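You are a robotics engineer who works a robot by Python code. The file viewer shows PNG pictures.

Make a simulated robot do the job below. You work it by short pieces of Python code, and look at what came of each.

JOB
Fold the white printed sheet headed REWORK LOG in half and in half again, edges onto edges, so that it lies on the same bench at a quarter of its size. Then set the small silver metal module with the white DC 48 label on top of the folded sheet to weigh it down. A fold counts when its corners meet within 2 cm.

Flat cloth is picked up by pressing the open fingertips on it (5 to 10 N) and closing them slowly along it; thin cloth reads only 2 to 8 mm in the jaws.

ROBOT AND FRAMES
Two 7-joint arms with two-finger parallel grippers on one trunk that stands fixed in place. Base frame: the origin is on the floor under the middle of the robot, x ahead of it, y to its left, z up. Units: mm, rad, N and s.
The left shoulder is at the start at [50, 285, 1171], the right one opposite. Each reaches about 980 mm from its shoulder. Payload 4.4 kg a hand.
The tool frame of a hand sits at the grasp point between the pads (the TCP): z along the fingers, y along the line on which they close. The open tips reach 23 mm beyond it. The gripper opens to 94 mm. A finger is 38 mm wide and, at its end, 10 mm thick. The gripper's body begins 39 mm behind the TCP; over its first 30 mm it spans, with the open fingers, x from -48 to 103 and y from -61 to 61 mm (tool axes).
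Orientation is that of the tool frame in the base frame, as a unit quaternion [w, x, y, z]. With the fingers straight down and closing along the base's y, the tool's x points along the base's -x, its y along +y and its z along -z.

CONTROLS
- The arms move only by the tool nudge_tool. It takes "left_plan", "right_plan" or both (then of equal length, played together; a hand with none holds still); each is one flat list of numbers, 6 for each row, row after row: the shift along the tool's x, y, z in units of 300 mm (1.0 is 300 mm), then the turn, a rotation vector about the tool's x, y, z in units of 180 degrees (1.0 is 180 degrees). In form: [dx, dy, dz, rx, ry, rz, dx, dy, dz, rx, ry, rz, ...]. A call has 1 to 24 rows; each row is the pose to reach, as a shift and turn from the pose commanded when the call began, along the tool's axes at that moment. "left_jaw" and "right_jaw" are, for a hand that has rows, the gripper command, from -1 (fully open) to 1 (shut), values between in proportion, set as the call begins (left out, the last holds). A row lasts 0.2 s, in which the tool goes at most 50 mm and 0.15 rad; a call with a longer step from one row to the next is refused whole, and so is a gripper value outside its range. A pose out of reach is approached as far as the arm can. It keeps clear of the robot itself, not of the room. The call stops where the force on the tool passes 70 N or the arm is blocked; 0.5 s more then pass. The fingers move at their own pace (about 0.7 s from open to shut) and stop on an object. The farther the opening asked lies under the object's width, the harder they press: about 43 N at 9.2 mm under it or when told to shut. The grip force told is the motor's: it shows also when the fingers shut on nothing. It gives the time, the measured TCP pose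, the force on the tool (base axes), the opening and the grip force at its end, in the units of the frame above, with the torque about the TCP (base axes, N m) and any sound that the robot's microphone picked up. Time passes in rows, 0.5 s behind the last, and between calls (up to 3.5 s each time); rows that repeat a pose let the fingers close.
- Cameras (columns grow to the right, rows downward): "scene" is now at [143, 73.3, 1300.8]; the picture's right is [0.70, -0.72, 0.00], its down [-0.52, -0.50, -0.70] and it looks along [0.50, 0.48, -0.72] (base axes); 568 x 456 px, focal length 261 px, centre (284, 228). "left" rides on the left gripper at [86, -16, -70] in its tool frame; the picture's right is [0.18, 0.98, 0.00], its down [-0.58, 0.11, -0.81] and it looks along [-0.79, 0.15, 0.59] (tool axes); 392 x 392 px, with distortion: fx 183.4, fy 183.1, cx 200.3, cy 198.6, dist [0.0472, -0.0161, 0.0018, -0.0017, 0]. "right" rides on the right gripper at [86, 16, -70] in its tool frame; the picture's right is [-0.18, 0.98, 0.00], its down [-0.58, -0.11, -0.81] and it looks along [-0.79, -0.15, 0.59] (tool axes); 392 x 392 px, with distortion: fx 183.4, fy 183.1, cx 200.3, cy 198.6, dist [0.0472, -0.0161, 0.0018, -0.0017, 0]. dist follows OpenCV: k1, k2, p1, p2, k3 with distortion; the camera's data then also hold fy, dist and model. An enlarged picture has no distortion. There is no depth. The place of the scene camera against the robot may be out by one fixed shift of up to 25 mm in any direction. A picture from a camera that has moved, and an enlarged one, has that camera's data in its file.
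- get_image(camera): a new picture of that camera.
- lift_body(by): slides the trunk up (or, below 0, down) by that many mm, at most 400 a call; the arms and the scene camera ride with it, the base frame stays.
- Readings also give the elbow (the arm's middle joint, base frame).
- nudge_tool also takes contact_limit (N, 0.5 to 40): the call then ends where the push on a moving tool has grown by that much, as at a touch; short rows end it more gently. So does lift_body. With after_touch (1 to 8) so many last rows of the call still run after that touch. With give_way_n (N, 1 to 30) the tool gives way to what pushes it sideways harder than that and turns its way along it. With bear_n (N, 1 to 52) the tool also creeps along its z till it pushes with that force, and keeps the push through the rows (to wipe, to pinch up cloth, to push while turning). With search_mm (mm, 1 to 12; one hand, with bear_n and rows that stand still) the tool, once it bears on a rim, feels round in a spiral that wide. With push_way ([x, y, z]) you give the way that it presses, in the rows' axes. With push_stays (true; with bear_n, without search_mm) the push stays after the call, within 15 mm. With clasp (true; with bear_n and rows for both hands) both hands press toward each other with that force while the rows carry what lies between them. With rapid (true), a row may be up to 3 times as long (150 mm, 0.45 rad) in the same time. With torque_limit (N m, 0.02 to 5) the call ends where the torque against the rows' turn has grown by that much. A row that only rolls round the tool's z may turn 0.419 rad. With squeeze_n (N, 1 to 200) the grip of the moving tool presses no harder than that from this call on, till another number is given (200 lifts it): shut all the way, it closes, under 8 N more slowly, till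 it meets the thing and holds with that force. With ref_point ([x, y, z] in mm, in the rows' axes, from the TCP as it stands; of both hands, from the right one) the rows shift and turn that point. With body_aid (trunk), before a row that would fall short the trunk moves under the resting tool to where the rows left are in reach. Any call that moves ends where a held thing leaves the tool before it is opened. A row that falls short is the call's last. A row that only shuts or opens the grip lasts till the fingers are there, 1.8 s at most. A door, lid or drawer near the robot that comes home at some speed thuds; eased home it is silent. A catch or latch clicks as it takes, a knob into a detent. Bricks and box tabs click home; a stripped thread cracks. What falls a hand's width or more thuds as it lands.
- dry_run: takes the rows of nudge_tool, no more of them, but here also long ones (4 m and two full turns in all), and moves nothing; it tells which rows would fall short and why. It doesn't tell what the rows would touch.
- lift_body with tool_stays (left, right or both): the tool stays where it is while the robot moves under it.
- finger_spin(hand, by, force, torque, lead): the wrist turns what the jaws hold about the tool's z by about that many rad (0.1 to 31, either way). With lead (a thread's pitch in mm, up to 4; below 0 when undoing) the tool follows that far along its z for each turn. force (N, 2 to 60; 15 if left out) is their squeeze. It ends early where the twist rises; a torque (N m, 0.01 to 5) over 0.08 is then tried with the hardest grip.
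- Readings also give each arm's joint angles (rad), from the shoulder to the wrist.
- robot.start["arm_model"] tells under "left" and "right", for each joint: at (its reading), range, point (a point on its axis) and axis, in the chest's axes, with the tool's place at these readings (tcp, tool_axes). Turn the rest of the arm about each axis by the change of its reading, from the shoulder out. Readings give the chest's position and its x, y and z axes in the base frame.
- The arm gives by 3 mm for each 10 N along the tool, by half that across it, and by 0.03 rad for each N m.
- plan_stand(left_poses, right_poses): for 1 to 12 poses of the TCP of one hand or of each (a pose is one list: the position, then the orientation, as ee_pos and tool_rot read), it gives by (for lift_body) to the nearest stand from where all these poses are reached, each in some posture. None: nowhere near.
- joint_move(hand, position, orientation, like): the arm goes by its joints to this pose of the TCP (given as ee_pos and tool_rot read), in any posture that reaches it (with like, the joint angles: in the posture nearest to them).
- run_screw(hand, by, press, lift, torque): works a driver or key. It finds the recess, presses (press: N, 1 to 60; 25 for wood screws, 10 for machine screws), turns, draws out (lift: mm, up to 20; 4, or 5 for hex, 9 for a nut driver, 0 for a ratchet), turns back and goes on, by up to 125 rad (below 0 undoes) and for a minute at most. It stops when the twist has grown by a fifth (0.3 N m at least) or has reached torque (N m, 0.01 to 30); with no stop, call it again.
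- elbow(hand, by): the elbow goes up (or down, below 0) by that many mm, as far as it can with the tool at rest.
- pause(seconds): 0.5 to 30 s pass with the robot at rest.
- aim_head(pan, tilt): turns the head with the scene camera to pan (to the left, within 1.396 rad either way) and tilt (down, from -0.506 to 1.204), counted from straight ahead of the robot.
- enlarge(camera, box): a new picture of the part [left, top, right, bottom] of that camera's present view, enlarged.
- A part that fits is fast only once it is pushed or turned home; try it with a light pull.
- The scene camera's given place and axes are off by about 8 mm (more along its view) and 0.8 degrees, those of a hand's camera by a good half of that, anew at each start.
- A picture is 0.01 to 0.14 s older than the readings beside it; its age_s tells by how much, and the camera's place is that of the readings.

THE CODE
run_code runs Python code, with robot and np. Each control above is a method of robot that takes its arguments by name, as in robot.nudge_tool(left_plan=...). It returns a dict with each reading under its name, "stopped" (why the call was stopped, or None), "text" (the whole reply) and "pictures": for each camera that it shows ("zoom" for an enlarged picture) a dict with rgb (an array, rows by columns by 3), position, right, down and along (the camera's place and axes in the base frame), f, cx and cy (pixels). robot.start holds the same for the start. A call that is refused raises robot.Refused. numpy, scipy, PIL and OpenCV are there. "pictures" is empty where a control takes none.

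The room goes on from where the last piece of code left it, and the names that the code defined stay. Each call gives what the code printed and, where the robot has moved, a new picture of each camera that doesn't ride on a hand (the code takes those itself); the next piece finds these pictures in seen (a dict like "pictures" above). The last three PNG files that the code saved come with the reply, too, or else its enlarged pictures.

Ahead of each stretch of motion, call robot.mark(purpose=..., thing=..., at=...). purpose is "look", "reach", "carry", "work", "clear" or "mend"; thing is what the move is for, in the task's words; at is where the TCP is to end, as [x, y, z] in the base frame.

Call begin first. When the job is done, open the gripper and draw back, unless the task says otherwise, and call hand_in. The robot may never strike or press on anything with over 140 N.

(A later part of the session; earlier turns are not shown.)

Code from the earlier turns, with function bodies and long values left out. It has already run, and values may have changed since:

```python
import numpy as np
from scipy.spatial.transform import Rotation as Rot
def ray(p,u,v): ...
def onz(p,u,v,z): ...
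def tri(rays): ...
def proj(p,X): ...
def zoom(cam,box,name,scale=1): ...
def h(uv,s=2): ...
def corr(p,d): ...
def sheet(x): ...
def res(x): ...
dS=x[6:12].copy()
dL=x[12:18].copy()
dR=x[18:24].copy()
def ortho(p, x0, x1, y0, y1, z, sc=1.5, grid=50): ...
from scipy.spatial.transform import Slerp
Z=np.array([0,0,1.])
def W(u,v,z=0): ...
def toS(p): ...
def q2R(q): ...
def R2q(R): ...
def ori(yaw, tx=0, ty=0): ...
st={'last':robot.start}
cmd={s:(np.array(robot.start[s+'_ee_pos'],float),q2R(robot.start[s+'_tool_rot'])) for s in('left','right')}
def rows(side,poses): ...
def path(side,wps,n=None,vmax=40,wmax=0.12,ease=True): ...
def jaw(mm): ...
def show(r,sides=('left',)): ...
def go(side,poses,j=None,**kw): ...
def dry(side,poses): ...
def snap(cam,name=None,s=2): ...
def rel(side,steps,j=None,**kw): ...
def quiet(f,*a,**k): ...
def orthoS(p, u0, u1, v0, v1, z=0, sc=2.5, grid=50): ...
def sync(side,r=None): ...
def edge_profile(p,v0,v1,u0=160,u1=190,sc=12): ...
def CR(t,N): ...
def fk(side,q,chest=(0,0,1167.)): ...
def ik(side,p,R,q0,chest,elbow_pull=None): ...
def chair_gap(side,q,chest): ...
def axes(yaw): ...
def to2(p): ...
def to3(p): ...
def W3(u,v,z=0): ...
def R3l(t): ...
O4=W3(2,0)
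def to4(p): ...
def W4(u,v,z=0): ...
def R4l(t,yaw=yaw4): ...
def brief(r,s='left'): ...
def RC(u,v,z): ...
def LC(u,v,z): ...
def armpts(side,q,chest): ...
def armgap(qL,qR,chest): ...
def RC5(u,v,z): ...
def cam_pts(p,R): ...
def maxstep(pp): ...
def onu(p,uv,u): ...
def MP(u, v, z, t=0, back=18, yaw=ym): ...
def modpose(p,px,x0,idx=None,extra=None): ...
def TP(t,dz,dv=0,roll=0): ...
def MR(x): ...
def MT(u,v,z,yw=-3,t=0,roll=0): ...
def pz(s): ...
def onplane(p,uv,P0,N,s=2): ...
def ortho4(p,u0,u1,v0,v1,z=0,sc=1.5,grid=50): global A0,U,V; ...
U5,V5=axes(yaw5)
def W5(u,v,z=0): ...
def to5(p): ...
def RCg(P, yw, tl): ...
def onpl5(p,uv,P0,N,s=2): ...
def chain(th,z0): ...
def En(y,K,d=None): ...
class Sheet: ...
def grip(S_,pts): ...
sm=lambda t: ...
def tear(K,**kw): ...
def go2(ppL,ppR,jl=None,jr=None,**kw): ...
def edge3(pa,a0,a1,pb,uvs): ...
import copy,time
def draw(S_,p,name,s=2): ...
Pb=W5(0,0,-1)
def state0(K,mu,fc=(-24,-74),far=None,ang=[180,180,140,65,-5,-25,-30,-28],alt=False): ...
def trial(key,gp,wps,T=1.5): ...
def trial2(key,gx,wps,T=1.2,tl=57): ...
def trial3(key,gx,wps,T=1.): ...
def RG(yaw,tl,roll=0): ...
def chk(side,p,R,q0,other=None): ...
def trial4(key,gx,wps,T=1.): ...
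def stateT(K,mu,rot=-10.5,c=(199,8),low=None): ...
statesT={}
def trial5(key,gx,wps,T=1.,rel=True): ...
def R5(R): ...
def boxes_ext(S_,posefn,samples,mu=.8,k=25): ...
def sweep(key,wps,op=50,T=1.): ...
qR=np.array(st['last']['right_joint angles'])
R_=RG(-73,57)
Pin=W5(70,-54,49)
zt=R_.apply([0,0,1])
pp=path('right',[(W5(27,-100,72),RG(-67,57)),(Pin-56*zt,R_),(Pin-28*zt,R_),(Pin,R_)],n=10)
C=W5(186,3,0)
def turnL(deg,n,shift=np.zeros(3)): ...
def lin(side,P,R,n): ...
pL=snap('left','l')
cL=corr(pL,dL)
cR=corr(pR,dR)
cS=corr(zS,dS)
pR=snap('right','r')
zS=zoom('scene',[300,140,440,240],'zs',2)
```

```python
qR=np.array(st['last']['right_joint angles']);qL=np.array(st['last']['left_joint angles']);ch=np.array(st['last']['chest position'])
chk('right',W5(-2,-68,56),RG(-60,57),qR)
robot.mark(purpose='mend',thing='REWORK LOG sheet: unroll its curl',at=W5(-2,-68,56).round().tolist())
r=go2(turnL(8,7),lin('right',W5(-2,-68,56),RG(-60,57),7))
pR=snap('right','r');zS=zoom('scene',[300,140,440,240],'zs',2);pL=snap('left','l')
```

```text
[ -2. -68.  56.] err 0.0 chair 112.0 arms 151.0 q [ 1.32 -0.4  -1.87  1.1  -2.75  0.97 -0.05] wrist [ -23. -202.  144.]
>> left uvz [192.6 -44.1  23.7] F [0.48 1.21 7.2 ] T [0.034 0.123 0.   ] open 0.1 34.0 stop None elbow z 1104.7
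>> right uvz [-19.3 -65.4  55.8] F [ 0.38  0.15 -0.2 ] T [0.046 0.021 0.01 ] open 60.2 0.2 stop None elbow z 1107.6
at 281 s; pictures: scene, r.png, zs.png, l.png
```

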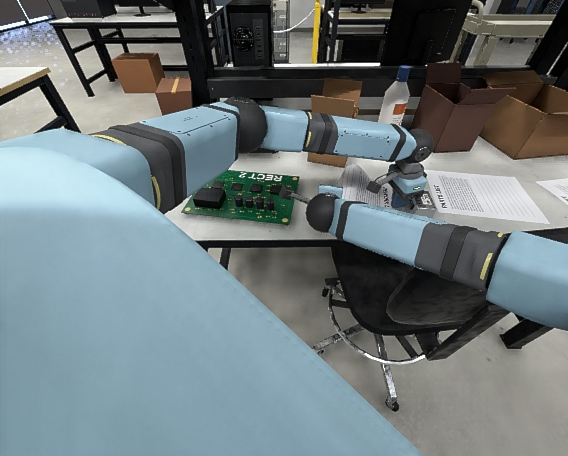

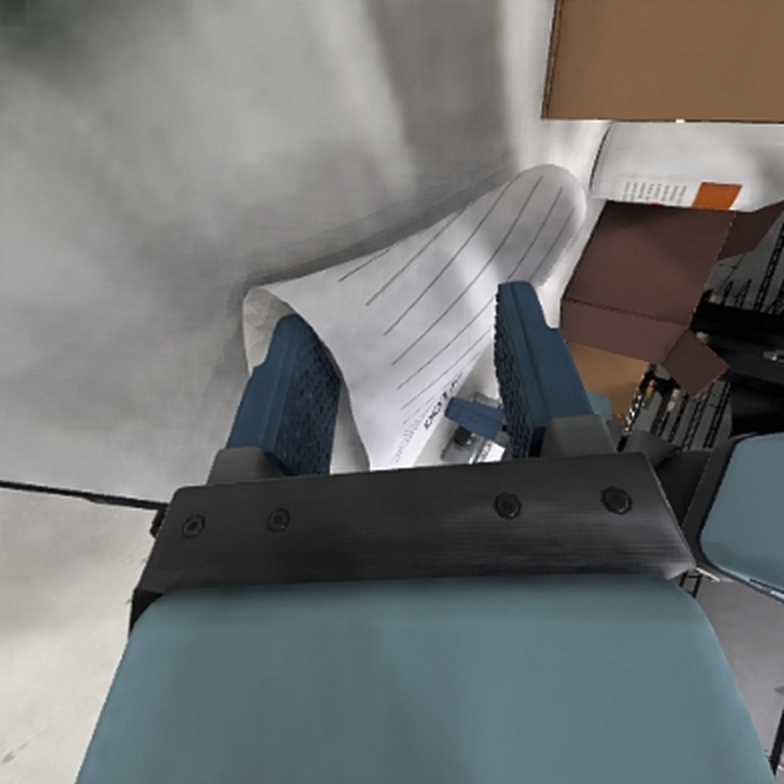

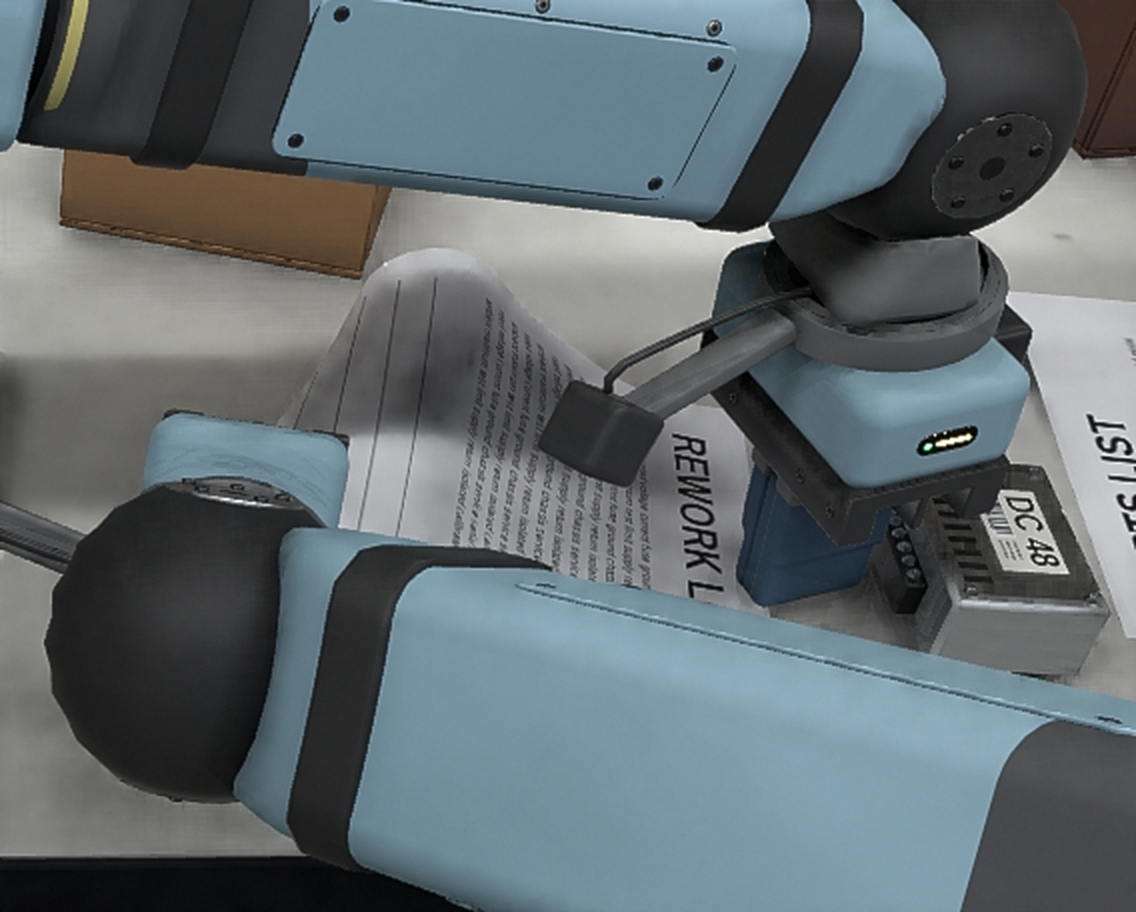

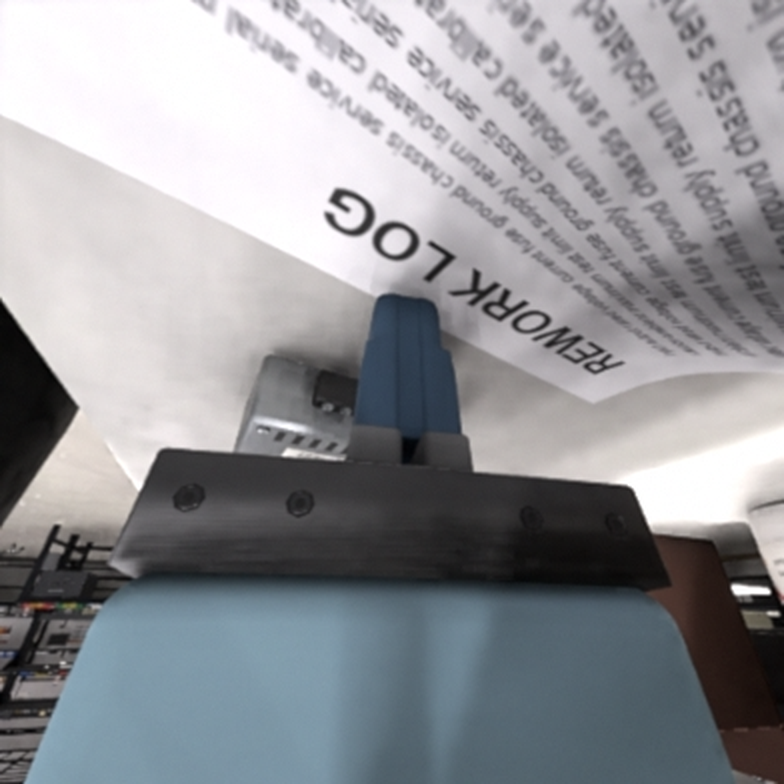

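```python
zR=zoom('right',[100,120,220,240],'zr',2)
cL=corr(pL,dL);cR=corr(pR,dR);cS=corr(zS,dS);cZ=corr(zR,dR)
print('text edge',[onpl5(cL,p,Pb,Z).round().tolist() for p in[(3,116),(200,208),(372,292),(445,328),(595,403)]])
rim=[(250,372),(244,330),(246,293),(262,287),(290,305),(315,335),(345,385),(360,430),(370,466)]
for v in(-58,-66,-74):
    print(v,[onpl5(cR,p,W5(0,v,0),V5,2).round().astype(int).tolist() for p in rim])
key=(48,.6)
for key in[(48,.6),(40,.3)]:
  for wps in ([(60,-100,120,-5,45,70)],[(70,-95,135,-5,45,70)],[(65,-100,125,-5,70,70)],[(60,-110,120,15,45,70)],[(55,-140,100,20,45,70)],[(80,-90,150,10,50,70)]):
    print(key,wps[0],trial4(key,-55,[(10,-66,42,-9,0,58)]+wps+[(12,-98,25,0,0,58)])[0][1:])
```

```text
text edge [[187.0, -89.0, -1.0], [190.0, -54.0, -1.0], [194.0, -6.0, -1.0], [197.0, 23.0, -1.0], [206.0, 113.0, -1.0]]
-58 [[140, -58, -164], [40, -58, -74], [-3, -58, -29], [-12, -58, -12], [-6, -58, -2], [12, -58, 0], [60, -58, -9], [157, -58, -44], [361, -58, -122]]
-66 [[100, -66, -118], [17, -66, -43], [-19, -66, -6], [-26, -66, 8], [-21, -66, 17], [-6, -66, 18], [34, -66, 10], [114, -66, -19], [284, -66, -84]]
-74 [[60, -74, -73], [-6, -74, -13], [-34, -74, 17], [-40, -74, 28], [-36, -74, 35], [-24, -74, 36], [8, -74, 30], [72, -74, 6], [207, -74, -45]]
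(48, 0.6) (60, -100, 120, -5, 45, 70) [([86, 46, 0], -2), ([82, 50, 0], 1)]
(48, 0.6) (70, -95, 135, -5, 45, 70) [([-28, 77, 41], -3), ([-82, 99, 0], 1)]
(48, 0.6) (65, -100, 125, -5, 70, 70) [([-13, 107, 142], -3), ([-82, 99, 0], 1)]
(48, 0.6) (60, -110, 120, 15, 45, 70) [([57, 28, 0], -5), ([-82, 99, 0], 1)]
(48, 0.6) (55, -140, 100, 20, 45, 70) [([61, 12, 0], -16), ([57, 34, 0], 1)]
(48, 0.6) (80, -90, 150, 10, 50, 70) [([-58, 56, 60], -3), ([-82, 99, 0], 1)]
(40, 0.3) (60, -100, 120, -5, 45, 70) [([-58, 65, 34], -2), ([-82, 99, 0], 1)]
(40, 0.3) (70, -95, 135, -5, 45, 70) [([-27, 71, 32], -3), ([-82, 99, 0], 1)]
(40, 0.3) (65, -100, 125, -5, 70, 70) [([-24, 102, 135], -3), ([-82, 99, 0], 1)]
(40, 0.3) (60, -110, 120, 15, 45, 70) [([-74, 22, 6], -5), ([-82, 99, 0], 1)]
(40, 0.3) (55, -140, 100, 20, 45, 70) [([14, 5, 0], -16), ([-82, 99, 0], 1)]
(40, 0.3) (80, -90, 150, 10, 50, 70) [([-56, 43, 44], -3), ([-82, 99, 0], 1)]
at 281 s; pictures: zr.png
```

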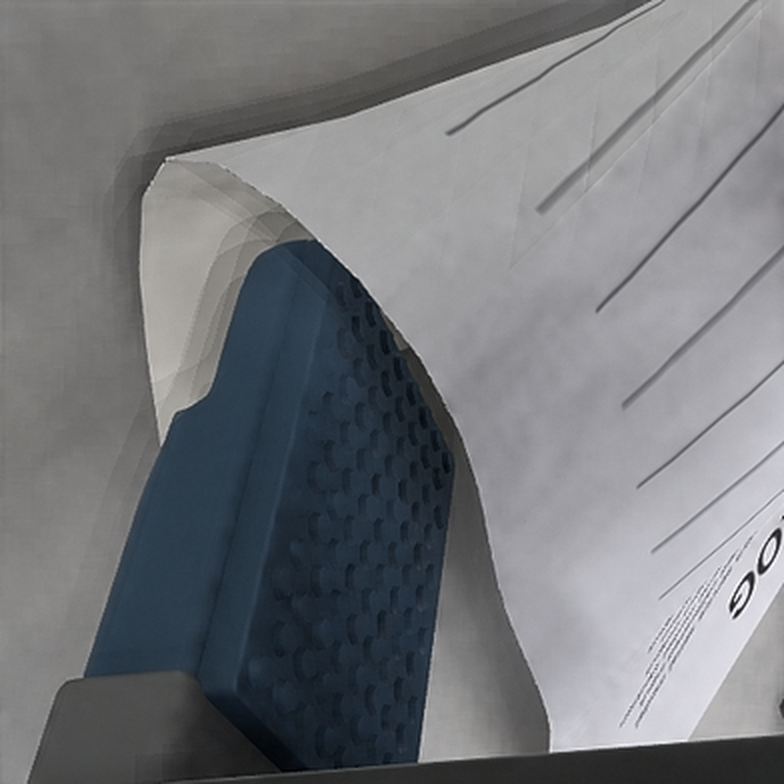

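```python
qR=np.array(st['last']['right_joint angles']);qL=np.array(st['last']['left_joint angles']);ch=np.array(st['last']['chest position'])
ptsL,tL,_=fk('left',qL,ch);print('left elbow',to5(ptsL[3]).round(),'wrist',to5(ptsL[5]).round(),qL)
AL=armpts('left',qL,ch);camL=cmd['left'][0]+cmd['left'][1].apply([95,-16,-70]);print('left cam',to5(camL).round())
def RG2(yaw,tl,roll): return ori(yaw,-tl)*Rot.from_euler('z',roll,degrees=True)
print('camera with roll 40',to5(O4+RG2(-51,70,40).apply([86,16,-70])).round())
for (u,v,z,ro) in[(55,-92,110,70),(50,-92,100,70),(45,-95,90,80),(60,-88,120,60)]:
    P=W5(u,v,z);R=RG2(-56,68,ro);q=chk('right',P,R,qR);cam=P+R.apply([95,16,-70])
    print('   cam',to5(cam).round(),'to left arm axis',np.linalg.norm(AL-cam,axis=1).min().round(),'tip to left cam',np.linalg.norm(P+R.apply([0,0,23])-camL).round())
for key in[(48,.6),(30,.6)]:
  for wps in ([(52,-100,110,-5,70,68)],[(46,-100,100,-5,70,68)],[(40,-100,90,-5,85,68)],[(57,-96,120,-5,60,68)]):
    print(key,wps[0],trial4(key,-55,[(10,-66,42,-9,0,58)]+wps+[(14,-98,25,0,0,58)])[0][1:])
```

```text
left elbow [-197. -101.  264.] wrist [182.   2. 185.] [ 1.323  0.527 -1.567  1.189  1.405 -1.271  0.098]
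left cam [107. -39.  84.]
camera with roll 40 [-56. -43.  87.]
[ 55. -92. 110.] err 0.0 chair 118.0 arms 117.0 q [ 1.62 -0.3  -2.1   1.37 -2.86  0.92  1.59] wrist [  42. -242.  171.]
   cam [  35. -120.  224.] to left arm axis 79.0 tip to left cam 62.0
[ 50. -92. 100.] err 0.0 chair 117.0 arms 126.0 q [ 1.63 -0.32 -2.13  1.36 -2.86  0.91  1.63] wrist [  37. -242.  161.]
   cam [  30. -120.  214.] to left arm axis 78.0 tip to left cam 64.0
[ 45. -95.  90.] err 0.0 chair 117.0 arms 137.0 q [ 1.64 -0.35 -2.17  1.35 -2.86  0.91  1.86] wrist [  32. -245.  151.]
   cam [  42. -124.  206.] to left arm axis 86.0 tip to left cam 70.0
[ 60. -88. 120.] err 0.0 chair 117.0 arms 106.0 q [ 1.6  -0.27 -2.05  1.37 -2.86  0.91  1.36] wrist [  47. -238.  181.]
   cam [  24. -116.  230.] to left arm axis 73.0 tip to left cam 60.0
(48, 0.6) (52, -100, 110, -5, 70, 68) [([-42, 47, 3], -4), ([-82, 98, 0], 3)]
(48, 0.6) (46, -100, 100, -5, 70, 68) [([93, 44, 0], -3), ([85, 50, 0], 3)]
(48, 0.6) (40, -100, 90, -5, 85, 68) [([22, 44, 0], -6), ([-82, 98, 0], 3)]
(48, 0.6) (57, -96, 120, -5, 60, 68) [([47, 44, 0], -3), ([-82, 98, 0], 3)]
(30, 0.6) (52, -100, 110, -5, 70, 68) [([105, 39, 0], -4), ([107, 28, 0], 3)]
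(30, 0.6) (46, -100, 100, -5, 70, 68) [([112, 44, 0], -3), ([117, 46, 0], 3)]
(30, 0.6) (40, -100, 90, -5, 85, 68) [([107, 48, 0], -6), ([115, 49, 0], 3)]
(30, 0.6) (57, -96, 120, -5, 60, 68) [([103, 40, 0], -3), ([96, 35, 0], 3)]
at 281 s; pictures: none, as the robot has not moved
```

```python
def trialP(key,gx,wps,gv=0,yw=-17,T=1.,verbose=False):
    S0,Wp0,g0=statesT[key];S_=copy.deepcopy(S0);S_.run(.5)
    pts=[(gx-35,gv-17),(gx-35,gv+17),(gx+35,gv-17),(gx+35,gv+17),(gx,gv)]
    W2,g2=grip(S_,pts);out=[];cur=g2;c0=g2[:4].mean(0);c0[2]=25
    for e in [(0,0,0,0,0)]+wps:
        loc=np.array([[-1.5,-17,0],[-1.5,17,0],[1.5,-17,0],[1.5,17,0],[0,0,34.6]])
        nx=c0+e[:3]+(Rot.from_euler('z',yw+e[4],degrees=True)*Rot.from_euler('y',e[3],degrees=True)).apply(loc)
        S_.run(T,W2,lambda t:cur+(nx-cur)*sm(t));S_.run(.3,W2,lambda t:nx);cur=nx
        if verbose: print('   ',e,S_.prof(2),(S_.x[[0,4]]*1e3).round().tolist())
    S_.run(2.)
    return c0.round(),(S_.x[[0,4,40,44]]*1e3).round().astype(int).tolist(),round(S_.x[:,2].max()*1e3)
print(trialP((48,.6),0,[(0,0,100,0,10),(10,0,35,15,17)],verbose=True))
for key in statesT:
    for gx in(-35,0):
        for wps in([(0,0,80,0,10),(10,0,35,15,17)],[(0,0,110,0,10),(10,0,45,20,17)],[(0,0,110,20,10),(10,0,45,20,17)]):
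            print(key,gx,wps,trialP(key,gx,wps))
```

```text
(0, 0, 0, 0, 0) [(178, 0), (146, 0), (114, 3), (89, 25), (89, 59), (92, 25), (120, 7), (153, 1), (186, 0)] [[139.0, -90.0, 0.0], [217.0, 106.0, 2.0]]
    (0, 0, 100, 0, 10) [(83, 21), (85, 56), (87, 91), (89, 125), (91, 160), (92, 125), (92, 91), (91, 56), (90, 21)] [[68.0, -61.0, 22.0], [93.0, 148.0, 21.0]]
    (10, 0, 35, 15, 17) [(80, 0), (49, 15), (71, 42), (100, 60), (109, 94), (101, 60), (125, 34), (124, 0), (90, 0)] [[69.0, -63.0, 0.0], [92.0, 147.0, 0.0]]
(array([91., 42., 25.]), [[-11, -71, 0], [-12, 140, 0], [81, -24, 0], [182, 161, 9]], 75)
(36, 0.5) -35 [(0, 0, 80, 0, 10), (10, 0, 35, 15, 17)] (array([81., 36., 25.]), [[-13, -80, 0], [-15, 131, 0], [264, -77, 0], [262, 134, 0]], 0)
(36, 0.5) -35 [(0, 0, 110, 0, 10), (10, 0, 45, 20, 17)] (array([81., 36., 25.]), [[-103, -82, 0], [-137, 126, 0], [171, -37, 0], [136, 171, 0]], 0)
(36, 0.5) -35 [(0, 0, 110, 20, 10), (10, 0, 45, 20, 17)] (array([81., 36., 25.]), [[-99, -92, 0], [-144, 114, 0], [172, -32, 0], [126, 174, 0]], 0)
(36, 0.5) 0 [(0, 0, 80, 0, 10), (10, 0, 35, 15, 17)] (array([88., 43., 25.]), [[11, -73, 0], [9, 138, 0], [43, -18, 0], [133, 173, 0]], 60)
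(36, 0.5) 0 [(0, 0, 110, 0, 10), (10, 0, 45, 20, 17)] (array([88., 43., 25.]), [[39, -76, 0], [28, 135, 0], [73, -22, 0], [151, 174, 0]], 59)
(36, 0.5) 0 [(0, 0, 110, 20, 10), (10, 0, 45, 20, 17)] (array([88., 43., 25.]), [[46, -81, 0], [17, 128, 0], [57, -21, 0], [123, 180, 0]], 62)
(48, 0.3) -35 [(0, 0, 80, 0, 10), (10, 0, 35, 15, 17)] (array([75., 29., 25.]), [[-33, -74, 0], [-30, 137, 0], [244, -76, 0], [247, 135, 0]], 0)
(48, 0.3) -35 [(0, 0, 110, 0, 10), (10, 0, 45, 20, 17)] (array([75., 29., 25.]), [[-19, -86, 0], [-38, 124, 0], [257, -61, 0], [238, 149, 0]], 0)
(48, 0.3) -35 [(0, 0, 110, 20, 10), (10, 0, 45, 20, 17)] (array([75., 29., 25.]), [[-8, -93, 0], [-42, 115, 0], [265, -48, 0], [231, 160, 0]], 0)
(48, 0.3) 0 [(0, 0, 80, 0, 10), (10, 0, 35, 15, 17)] (array([83., 35., 25.]), [[55, -93, 45], [8, 112, 23], [14, -31, 0], [55, 176, 0]], 68)
(48, 0.3) 0 [(0, 0, 110, 0, 10), (10, 0, 45, 20, 17)] (array([83., 35., 25.]), [[37, -87, 7], [24, 124, 0], [57, -28, 0], [133, 169, 0]], 67)
(48, 0.3) 0 [(0, 0, 110, 20, 10), (10, 0, 45, 20, 17)] (array([83., 35., 25.]), [[279, -102, 0], [325, 104, 0], [9, -42, 0], [54, 164, 0]], 0)
(48, 0.6) -35 [(0, 0, 80, 0, 10), (10, 0, 35, 15, 17)] (array([83., 35., 25.]), [[-19, -77, 0], [-10, 134, 0], [258, -89, 0], [266, 122, 0]], 0)
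(48, 0.6) -35 [(0, 0, 110, 0, 10), (10, 0, 45, 20, 17)] (array([83., 35., 25.]), [[-100, -94, 0], [-145, 112, 0], [171, -34, 0], [125, 172, 0]], 0)
(48, 0.6) -35 [(0, 0, 110, 20, 10), (10, 0, 45, 20, 17)] (array([83., 35., 25.]), [[-102, -103, 0], [-156, 101, 0], [166, -32, 0], [112, 172, 0]], 0)
(48, 0.6) 0 [(0, 0, 80, 0, 10), (10, 0, 35, 15, 17)] (array([91., 42., 25.]), [[-10, -67, 0], [-1, 143, 0], [74, -22, 0], [179, 160, 7]], 74)
(48, 0.6) 0 [(0, 0, 110, 0, 10), (10, 0, 45, 20, 17)] (array([91., 42., 25.]), [[29, -80, 0], [35, 130, 0], [87, -30, 0], [186, 157, 2]], 70)
(48, 0.6) 0 [(0, 0, 110, 20, 10), (10, 0, 45, 20, 17)] (array([91., 42., 25.]), [[48, -89, 5], [18, 120, 0], [66, -25, 0], [132, 175, 0]], 68)
(56, 0.6) -35 [(0, 0, 80, 0, 10), (10, 0, 35, 15, 17)] (array([79., 35., 25.]), [[-38, -68, 0], [-23, 142, 0], [239, -88, 0], [254, 123, 0]], 0)
(56, 0.6) -35 [(0, 0, 110, 0, 10), (10, 0, 45, 20, 17)] (array([79., 35., 25.]), [[-141, -48, 0], [-141, 163, 0], [136, -48, 0], [136, 163, 0]], 0)
(56, 0.6) -35 [(0, 0, 110, 20, 10), (10, 0, 45, 20, 17)] (array([79., 35., 25.]), [[-99, -111, 0], [-162, 91, 0], [165, -29, 0], [102, 173, 0]], 0)
(56, 0.6) 0 [(0, 0, 80, 0, 10), (10, 0, 35, 15, 17)] (array([85., 41., 25.]), [[-29, -60, 0], [-14, 151, 0], [70, -22, 0], [180, 157, 10]], 79)
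(56, 0.6) 0 [(0, 0, 110, 0, 10), (10, 0, 45, 20, 17)] (array([85., 41., 25.]), [[32, -80, 1], [43, 131, 0], [86, -29, 0], [189, 155, 4]], 74)
(56, 0.6) 0 [(0, 0, 110, 20, 10), (10, 0, 45, 20, 17)] (array([85., 41., 25.]), [[37, -88, 10], [13, 121, 0], [68, -26, 0], [138, 173, 1]], 71)
at 281 s; pictures: none, as the robot has not moved
```

```python
for P in[W5(8,-50,50),W5(-20,-55,48)]:
  for yw_ in(-55,-45,-35):
    for tl_ in(57,62):
        print(yw_,tl_,end=' ');chk('right',P,RG(yw_,tl_),qR)
for dz in(-100,-50,50):
    c2=ch+[0,0,dz];q=ik('right',W5(-20,-50,48),RG(-55,57),qR,c2);print(dz,np.linalg.norm(fk('right',q,c2)[1]-W5(-20,-50,48)).round(1),chair_gap('right',q,c2).round())
```

```text
-55 57 [  8. -50.  50.] err 0.0 chair 100.0 arms 146.0 q [ 1.35 -0.4  -1.91  1.04 -2.7   0.83 -0.09] wrist [  -1. -186.  138.]
-55 62 [  8. -50.  50.] err 0.0 chair 96.0 arms 153.0 q [ 1.34 -0.4  -1.93  1.06 -2.84  0.83  0.02] wrist [  -2. -193.  126.]
-45 57 [  8. -50.  50.] err 0.0 chair 90.0 arms 146.0 q [ 1.38 -0.37 -1.95  1.07 -2.66  0.65 -0.18] wrist [  22. -185.  138.]
-45 62 [  8. -50.  50.] err 0.0 chair 82.0 arms 152.0 q [ 1.35 -0.35 -1.94  1.08 -2.84  0.65 -0.06] wrist [  23. -192.  126.]
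-35 57 [  8. -50.  50.] err 0.0 chair 83.0 arms 144.0 q [ 1.44 -0.36 -2.02  1.07 -2.57  0.45 -0.25] wrist [  45. -181.  138.]
-35 62 [  8. -50.  50.] err 0.0 chair 70.0 arms 151.0 q [ 1.38 -0.33 -1.97  1.09 -2.8   0.46 -0.14] wrist [  47. -187.  126.]
-55 57 [-20. -55.  48.] err 2.2 chair 101.0 arms 152.0 q [ 1.17 -0.4  -1.7   1.04 -2.86  0.91 -0.28] wrist [ -27. -192.  137.]
-55 62 [-20. -55.  48.] err 5.9 chair 103.0 arms 157.0 q [ 1.27 -0.4  -1.85  1.07 -2.86  0.86 -0.07] wrist [ -22. -199.  130.]
-45 57 [-20. -55.  48.] err 0.0 chair 101.0 arms 151.0 q [ 1.34 -0.4  -1.91  1.06 -2.68  0.69 -0.2 ] wrist [  -6. -190.  136.]
-45 62 [-20. -55.  48.] err 0.0 chair 97.0 arms 158.0 q [ 1.34 -0.4  -1.94  1.07 -2.85  0.68 -0.05] wrist [  -5. -197.  124.]
-35 57 [-20. -55.  48.] err 0.0 chair 96.0 arms 149.0 q [ 1.42 -0.39 -2.    1.06 -2.59  0.49 -0.25] wrist [  17. -186.  136.]
-35 62 [-20. -55.  48.] err 0.0 chair 85.0 arms 157.0 q [ 1.36 -0.37 -1.96  1.08 -2.82  0.49 -0.13] wrist [  19. -192.  124.]
-100 0.0 83.0
-50 0.8 91.0
50 11.5 110.0
at 281 s; pictures: none, as the robot has not moved
```

```python
sync('right')
wps=[(W5(22,-65,54),RG(-62,57)),(W5(29,-50,53),RG(-61,57)),(W5(5,-45,53),RG(-52,57)),(W5(-19,-44,53),RG(-42,57))]
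q=qR
for w_ in wps: q=chk('right',*w_,q)
pp=path('right',wps,n=16)
r=robot.dry_run(right_plan=rows('right',pp));print(r['text'])
if 'every row' in r['text']:
    robot.mark(purpose='mend',thing='REWORK LOG sheet: unroll its curl',at=wps[-1][0].round().tolist())
    quiet(go,'right',pp);brief(st['last'],'left')
    pR=snap('right','r');zS=zoom('scene',[300,140,440,240],'zs',2)
```

```text
[ 22. -65.  54.] err 0.0 chair 103.0 arms 150.0 q [ 1.36 -0.38 -1.91  1.11 -2.72  0.97 -0.  ] wrist [  -4. -198.  142.]
[ 29. -50.  53.] err 0.0 chair 97.0 arms 143.0 q [ 1.35 -0.39 -1.91  1.05 -2.7   0.91 -0.04] wrist [   5. -184.  141.]
[  5. -45.  53.] err 0.0 chair 99.0 arms 141.0 q [ 1.35 -0.4  -1.9   1.03 -2.69  0.77 -0.14] wrist [   3. -181.  141.]
[-19. -44.  53.] err 0.0 chair 97.0 arms 140.0 q [ 1.33 -0.4  -1.87  1.02 -2.64  0.63 -0.31] wrist [   2. -178.  141.]
every row is in reach
>> right uvz [-30.  -38.4  54.2] F [ 0.7  -0.11  0.2 ] T [ 0.02 -0.01 -0.02] open 60.2 0.0 stop None elbow z 1110.0
>> left uvz [193.9 -45.   23.3] F [-2.35 -0.34  6.2 ] T [0.016 0.148 0.02 ] open 0.1 33.4 stop None elbow z 1107.2
at 285 s; pictures: scene, r.png, zs.png
```

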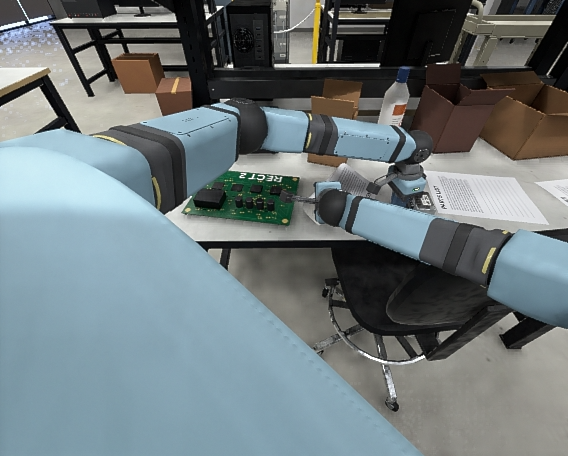

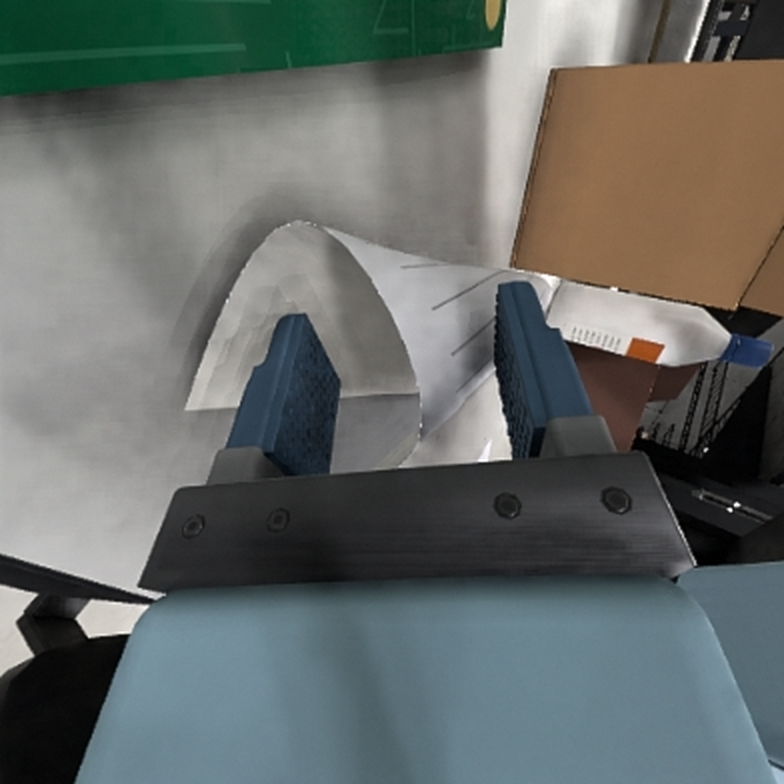

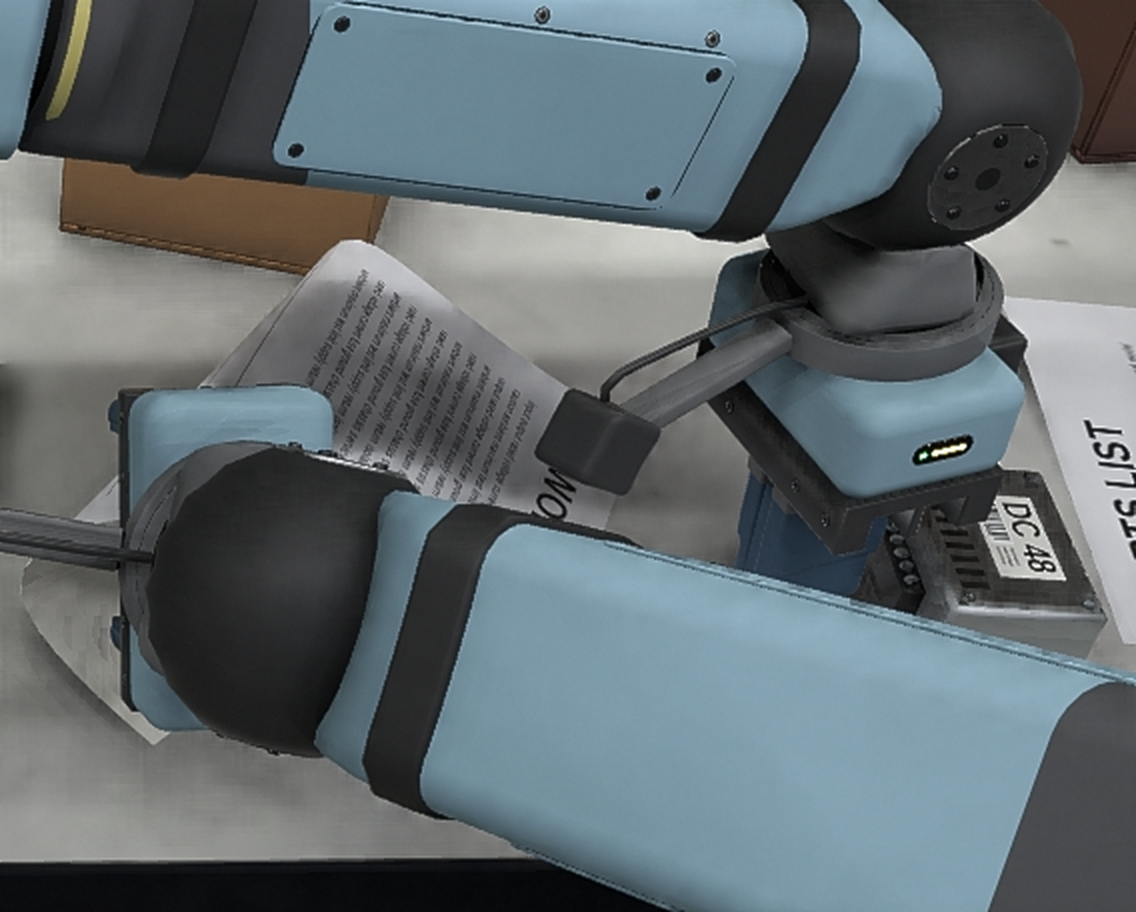

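```python
pL=snap('left','l');zS2=zoom('scene',[285,140,425,240],'zs',2)
cL=corr(pL,dL);cR=corr(pR,dR);cS=corr(zS,dS)
print('lower layer',[onpl5(cR,p,Pb,Z).round().tolist() for p in[(186,410),(345,395),(418,393),(215,325),(250,258)]])
print('scene corner',onpl5(cS,(155,744),Pb,Z).round(),'text edge',onpl5(cS,(607,528),Pb,Z).round(),onpl5(cS,(615,495),Pb,Z).round())
```

```text
lower layer [[-17.0, -87.0, -1.0], [32.0, -26.0, -1.0], [86.0, 35.0, -1.0], [-36.0, -66.0, -1.0], [-48.0, -46.0, -1.0]]
scene corner [-16. -81.  -1.] text edge [147.  45.  -1.] [153.  65.  -1.]
at 285 s; pictures: l.png, zs.png
```

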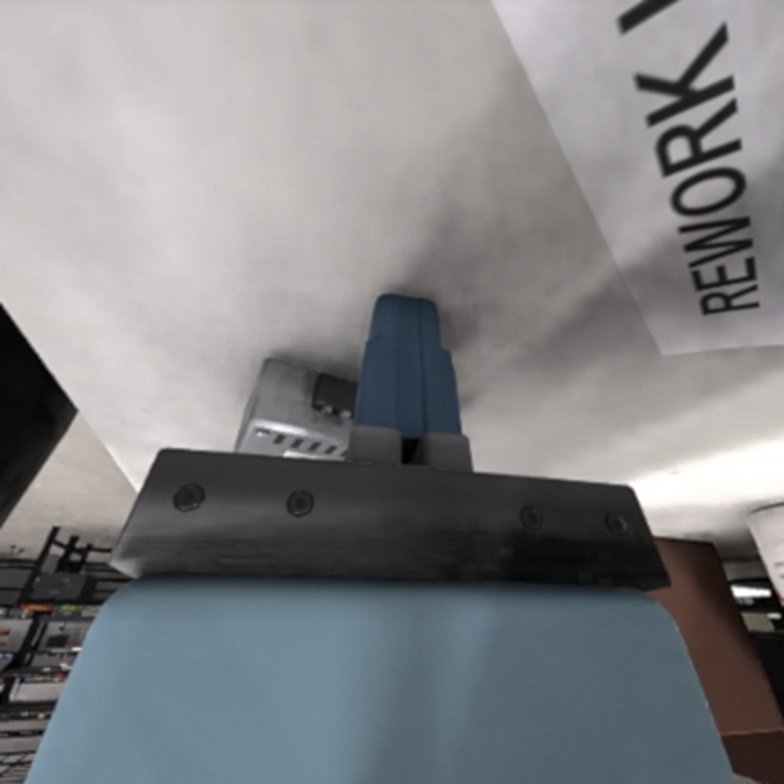

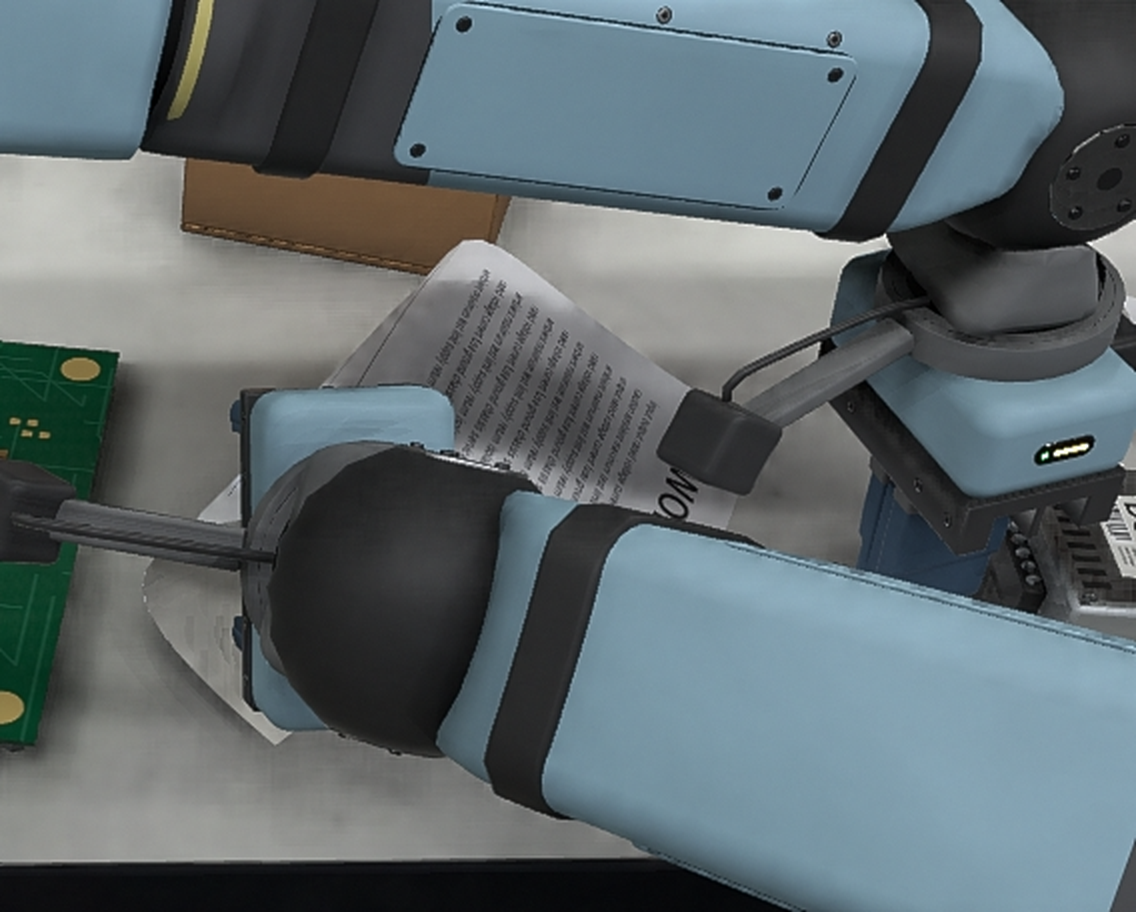

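```python
te=[onpl5(cL,p,Pb,Z) for p in[(495,2),(580,175),(664,355)]];print(np.round(te).tolist())
dT=(te[2]-te[0])[:2];dT/=np.linalg.norm(dT);rotT=np.degrees(np.arctan2(-dT[0],dT[1]));cT=te[2][:2]-105.5*dT;print(rotT,cT)
low2=np.array([[-17,-87],[-17+211*.645,-87+211*.764]])
def stateU(K,mu):
    S_=Sheet(K,mu=mu);S_.setprof([180,180,140,65,-5,-25,-30,-28],x0=0)
    Rz=Rot.from_euler('z',-30,degrees=True);S_.x=Rz.apply(S_.x)+np.array([*cT,0])/1e3
    Wp,g1=grip(S_,[(138,-105),(138,105),(-138,-105),(-138,105)]);g=np.c_[np.vstack([cT-105.5*dT,cT+105.5*dT,low2]),np.zeros(4)]
    S_.run(1.5,Wp,lambda t:g1+(g-g1)*sm(t));S_.run(1.);return S_
statesU={k:stateU(*k) for k in((36,.5),(48,.3),(48,.5))}
for k,S_ in statesU.items(): print(k,(S_.x.reshape(9,5,3)[:,0]*1e3).round().astype(int).tolist(),(S_.x[4]*1e3).round())
draw(statesU[48,.5],corr(zS2,dS),'o1');draw(statesU[48,.5],cR,'o2')
```

```text
[[127.0, -14.0, -1.0], [139.0, 20.0, -1.0], [168.0, 100.0, -1.0]]
-19.669152839345834 [132.4314398    0.72171148]
(36, 0.5) [[-16, -87, 0], [-43, -65, 3], [-62, -46, 23], [-51, -44, 56], [-18, -55, 61], [12, -65, 48], [40, -75, 30], [69, -85, 14], [99, -96, 0]] [120.  74.   0.]
(48, 0.3) [[-17, -87, 0], [-42, -65, 7], [-57, -48, 33], [-39, -47, 63], [-6, -55, 68], [26, -63, 56], [54, -70, 37], [82, -77, 18], [111, -84, 0]] [120.  74.   0.]
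(48, 0.5) [[-16, -87, 0], [-42, -65, 6], [-58, -48, 32], [-42, -46, 62], [-9, -55, 68], [23, -63, 56], [51, -71, 38], [79, -79, 18], [107, -87, 0]] [120.  74.   0.]
at 285 s; pictures: o1.png, o2.png
```

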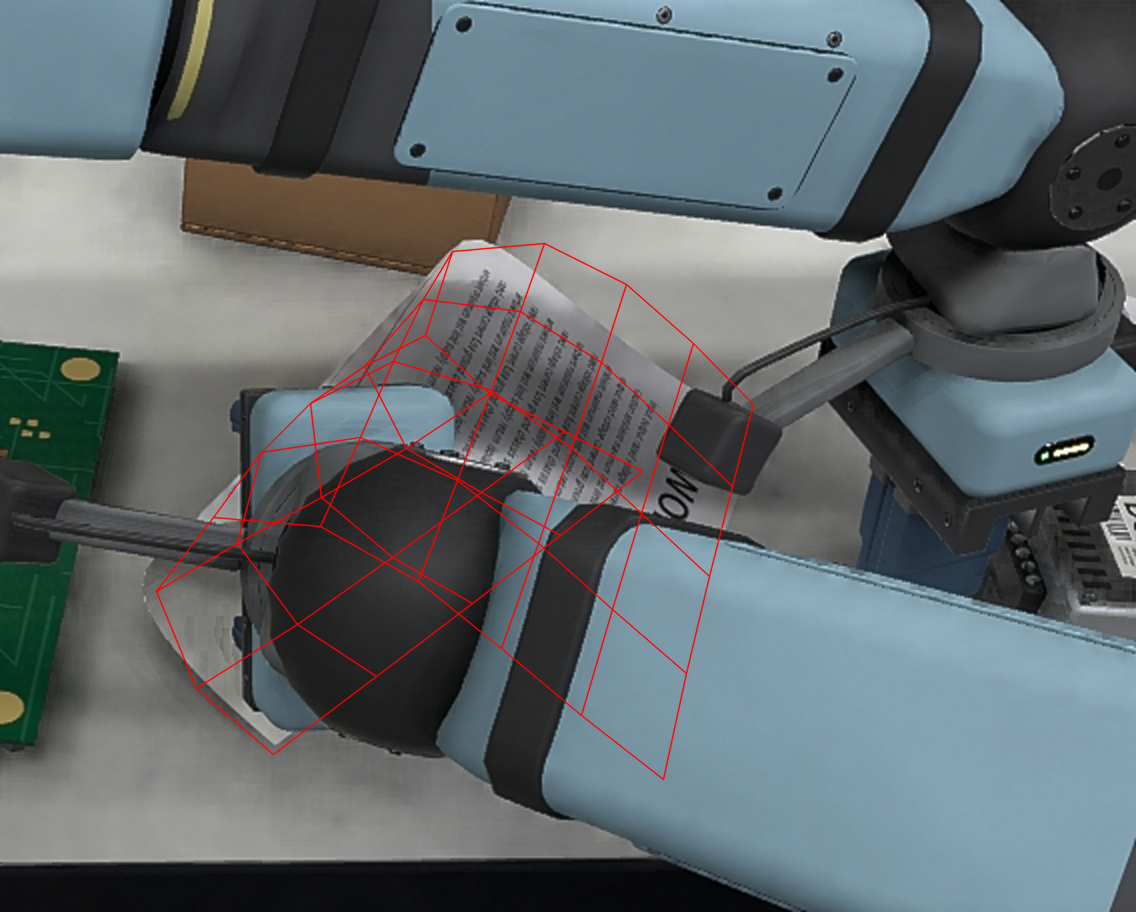

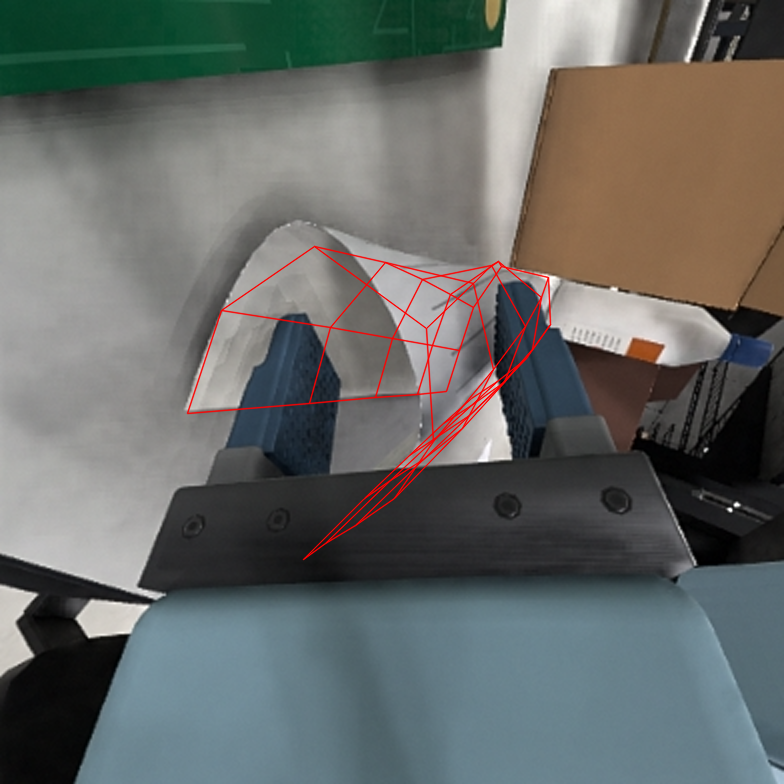

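```python
def trialU(key,pins,Rmove,Lmat,Lwps,two=True,T=1.5,verbose=False):
    S_=copy.deepcopy(statesU[key]);WR,gR=grip(S_,pins);gR[:,2]=0;WL,gL=grip(S_,[Lmat]);gL0=gL.copy();gL0[:,2]=0
    S_.run(.6,np.vstack([WR,WL]),lambda t:np.vstack([gR,gL+(gL0-gL)*sm(t)]));cur=gL0;c=gR.mean(0);out=[]
    a0,s0=0,np.zeros(3)
    for (ang,sh),e in zip(Rmove,Lwps):
        e=np.array([[*e,0.]]);sh=np.array([*sh,0.])
        f=lambda t:c+s0+(sh-s0)*sm(t)+Rot.from_euler('z',a0+(ang-a0)*sm(t),degrees=True).apply(gR-c)
        tab=[f(t) for t in np.linspace(0,1,301)]
        S_.run(T,np.vstack([WR,WL]),lambda t:np.vstack([tab[int(t*300)],cur+(e-cur)*sm(t)]));cur=e;gE=tab[-1];a0,s0=ang,sh
        S_.run(.3,np.vstack([WR,WL]),lambda t:np.vstack([gE,cur]))
        out.append((S_.x[[0,4]]*1e3).round().astype(int).tolist())
        if verbose: print(S_.prof(0),'\n',S_.prof(4))
    S_.run(1.5,WL,lambda t:cur);out.append((S_.x[[0,4]]*1e3).round().astype(int).tolist())
    return gL0.round().tolist(),out
pins=[(-133,-75),(-112,-95)]
for key in[(48,.3),(36,.5)]:
  for Lmat,e in(((112,0),(178,-5)),((112,50),(178,45)),((112,90),(178,85))):
    for ang in(0,30,45,60):
        print(key,Lmat,ang,trialU(key,pins,[(ang,(0,-15))],Lmat,[e]))
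```

```text
(48, 0.3) (112, 0) 0 ([[116.0, 23.0, 0.0]], [[[-15, -102, 0], [110, 69, 0]], [[-12, -104, 8], [103, 73, 0]]])
(48, 0.3) (112, 0) 30 ([[116.0, 23.0, 0.0]], [[[-6, -101, 0], [57, 100, 1]], [[-85, -75, 0], [-55, 134, 0]]])
(48, 0.3) (112, 0) 45 ([[116.0, 23.0, 0.0]], [[[-1, -98, 0], [17, 111, 5]], [[-83, -82, 0], [-59, 128, 0]]])
(48, 0.3) (112, 0) 60 ([[116.0, 23.0, 0.0]], [[[2, -96, 0], [-22, 110, 6]], [[-79, -95, 0], [-66, 116, 0]]])
(48, 0.3) (112, 50) 0 ([[130.0, 71.0, 0.0]], [[[-15, -102, 0], [111, 68, 0]], [[-12, -105, 7], [107, 69, 0]]])
(48, 0.3) (112, 50) 30 ([[130.0, 71.0, 0.0]], [[[-6, -101, 0], [60, 99, 1]], [[-88, -82, 0], [-65, 128, 0]]])
(48, 0.3) (112, 50) 45 ([[130.0, 71.0, 0.0]], [[[-1, -98, 0], [18, 111, 4]], [[-83, -92, 0], [-68, 118, 0]]])
(48, 0.3) (112, 50) 60 ([[130.0, 71.0, 0.0]], [[[2, -96, 0], [-22, 111, 7]], [[-78, -101, 0], [-70, 110, 0]]])
(48, 0.3) (112, 90) 0 ([[140.0, 110.0, 0.0]], [[[-16, -102, 0], [113, 66, 0]], [[-13, -103, 6], [112, 66, 0]]])
(48, 0.3) (112, 90) 30 ([[140.0, 110.0, 0.0]], [[[-6, -101, 0], [62, 98, 1]], [[-86, -92, 0], [-71, 119, 0]]])
(48, 0.3) (112, 90) 45 ([[140.0, 110.0, 0.0]], [[[-1, -98, 0], [18, 111, 3]], [[-81, -99, 0], [-72, 112, 0]]])
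(48, 0.3) (112, 90) 60 ([[140.0, 110.0, 0.0]], [[[2, -96, 0], [-22, 111, 6]], [[-77, -104, 0], [-72, 107, 0]]])
(36, 0.5) (112, 0) 0 ([[112.0, 12.0, 0.0]], [[[-15, -102, 0], [111, 68, 0]], [[-13, -102, 6], [110, 68, 0]]])
(36, 0.5) (112, 0) 30 ([[112.0, 12.0, 0.0]], [[[-6, -101, 0], [59, 100, 1]], [[-85, -76, 0], [-56, 133, 0]]])
(36, 0.5) (112, 0) 45 ([[112.0, 12.0, 0.0]], [[[0, -97, 0], [6, 113, 0]], [[-83, -81, 0], [-58, 129, 0]]])
(36, 0.5) (112, 0) 60 ([[112.0, 12.0, 0.0]], [[[2, -96, 0], [3, 114, 0]], [[-10, -98, 0], [4, 112, 0]]])
(36, 0.5) (112, 50) 0 ([[129.0, 59.0, 0.0]], [[[-16, -102, 0], [112, 67, 0]], [[-14, -102, 4], [112, 67, 0]]])
(36, 0.5) (112, 50) 30 ([[129.0, 59.0, 0.0]], [[[-6, -101, 0], [62, 99, 1]], [[-88, -82, 0], [-65, 127, 0]]])
(36, 0.5) (112, 50) 45 ([[129.0, 59.0, 0.0]], [[[0, -98, 0], [11, 113, 0]], [[-86, -86, 0], [-66, 124, 0]]])
(36, 0.5) (112, 50) 60 ([[129.0, 59.0, 0.0]], [[[2, -96, 0], [0, 114, 0]], [[-85, -89, 0], [-67, 121, 0]]])
(36, 0.5) (112, 90) 0 ([[142.0, 96.0, 0.0]], [[[-16, -102, 0], [114, 66, 0]], [[-14, -102, 3], [114, 66, 0]]])
(36, 0.5) (112, 90) 30 ([[142.0, 96.0, 0.0]], [[[-6, -101, 0], [64, 98, 1]], [[-39, -91, 5], [70, 89, 0]]])
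(36, 0.5) (112, 90) 45 ([[142.0, 96.0, 0.0]], [[[0, -98, 0], [14, 112, 0]], [[-87, -91, 0], [-71, 119, 0]]])
(36, 0.5) (112, 90) 60 ([[142.0, 96.0, 0.0]], [[[3, -95, 0], [-3, 114, 0]], [[-87, -90, 0], [-71, 120, 0]]])
at 285 s; pictures: none, as the robot has not moved
```

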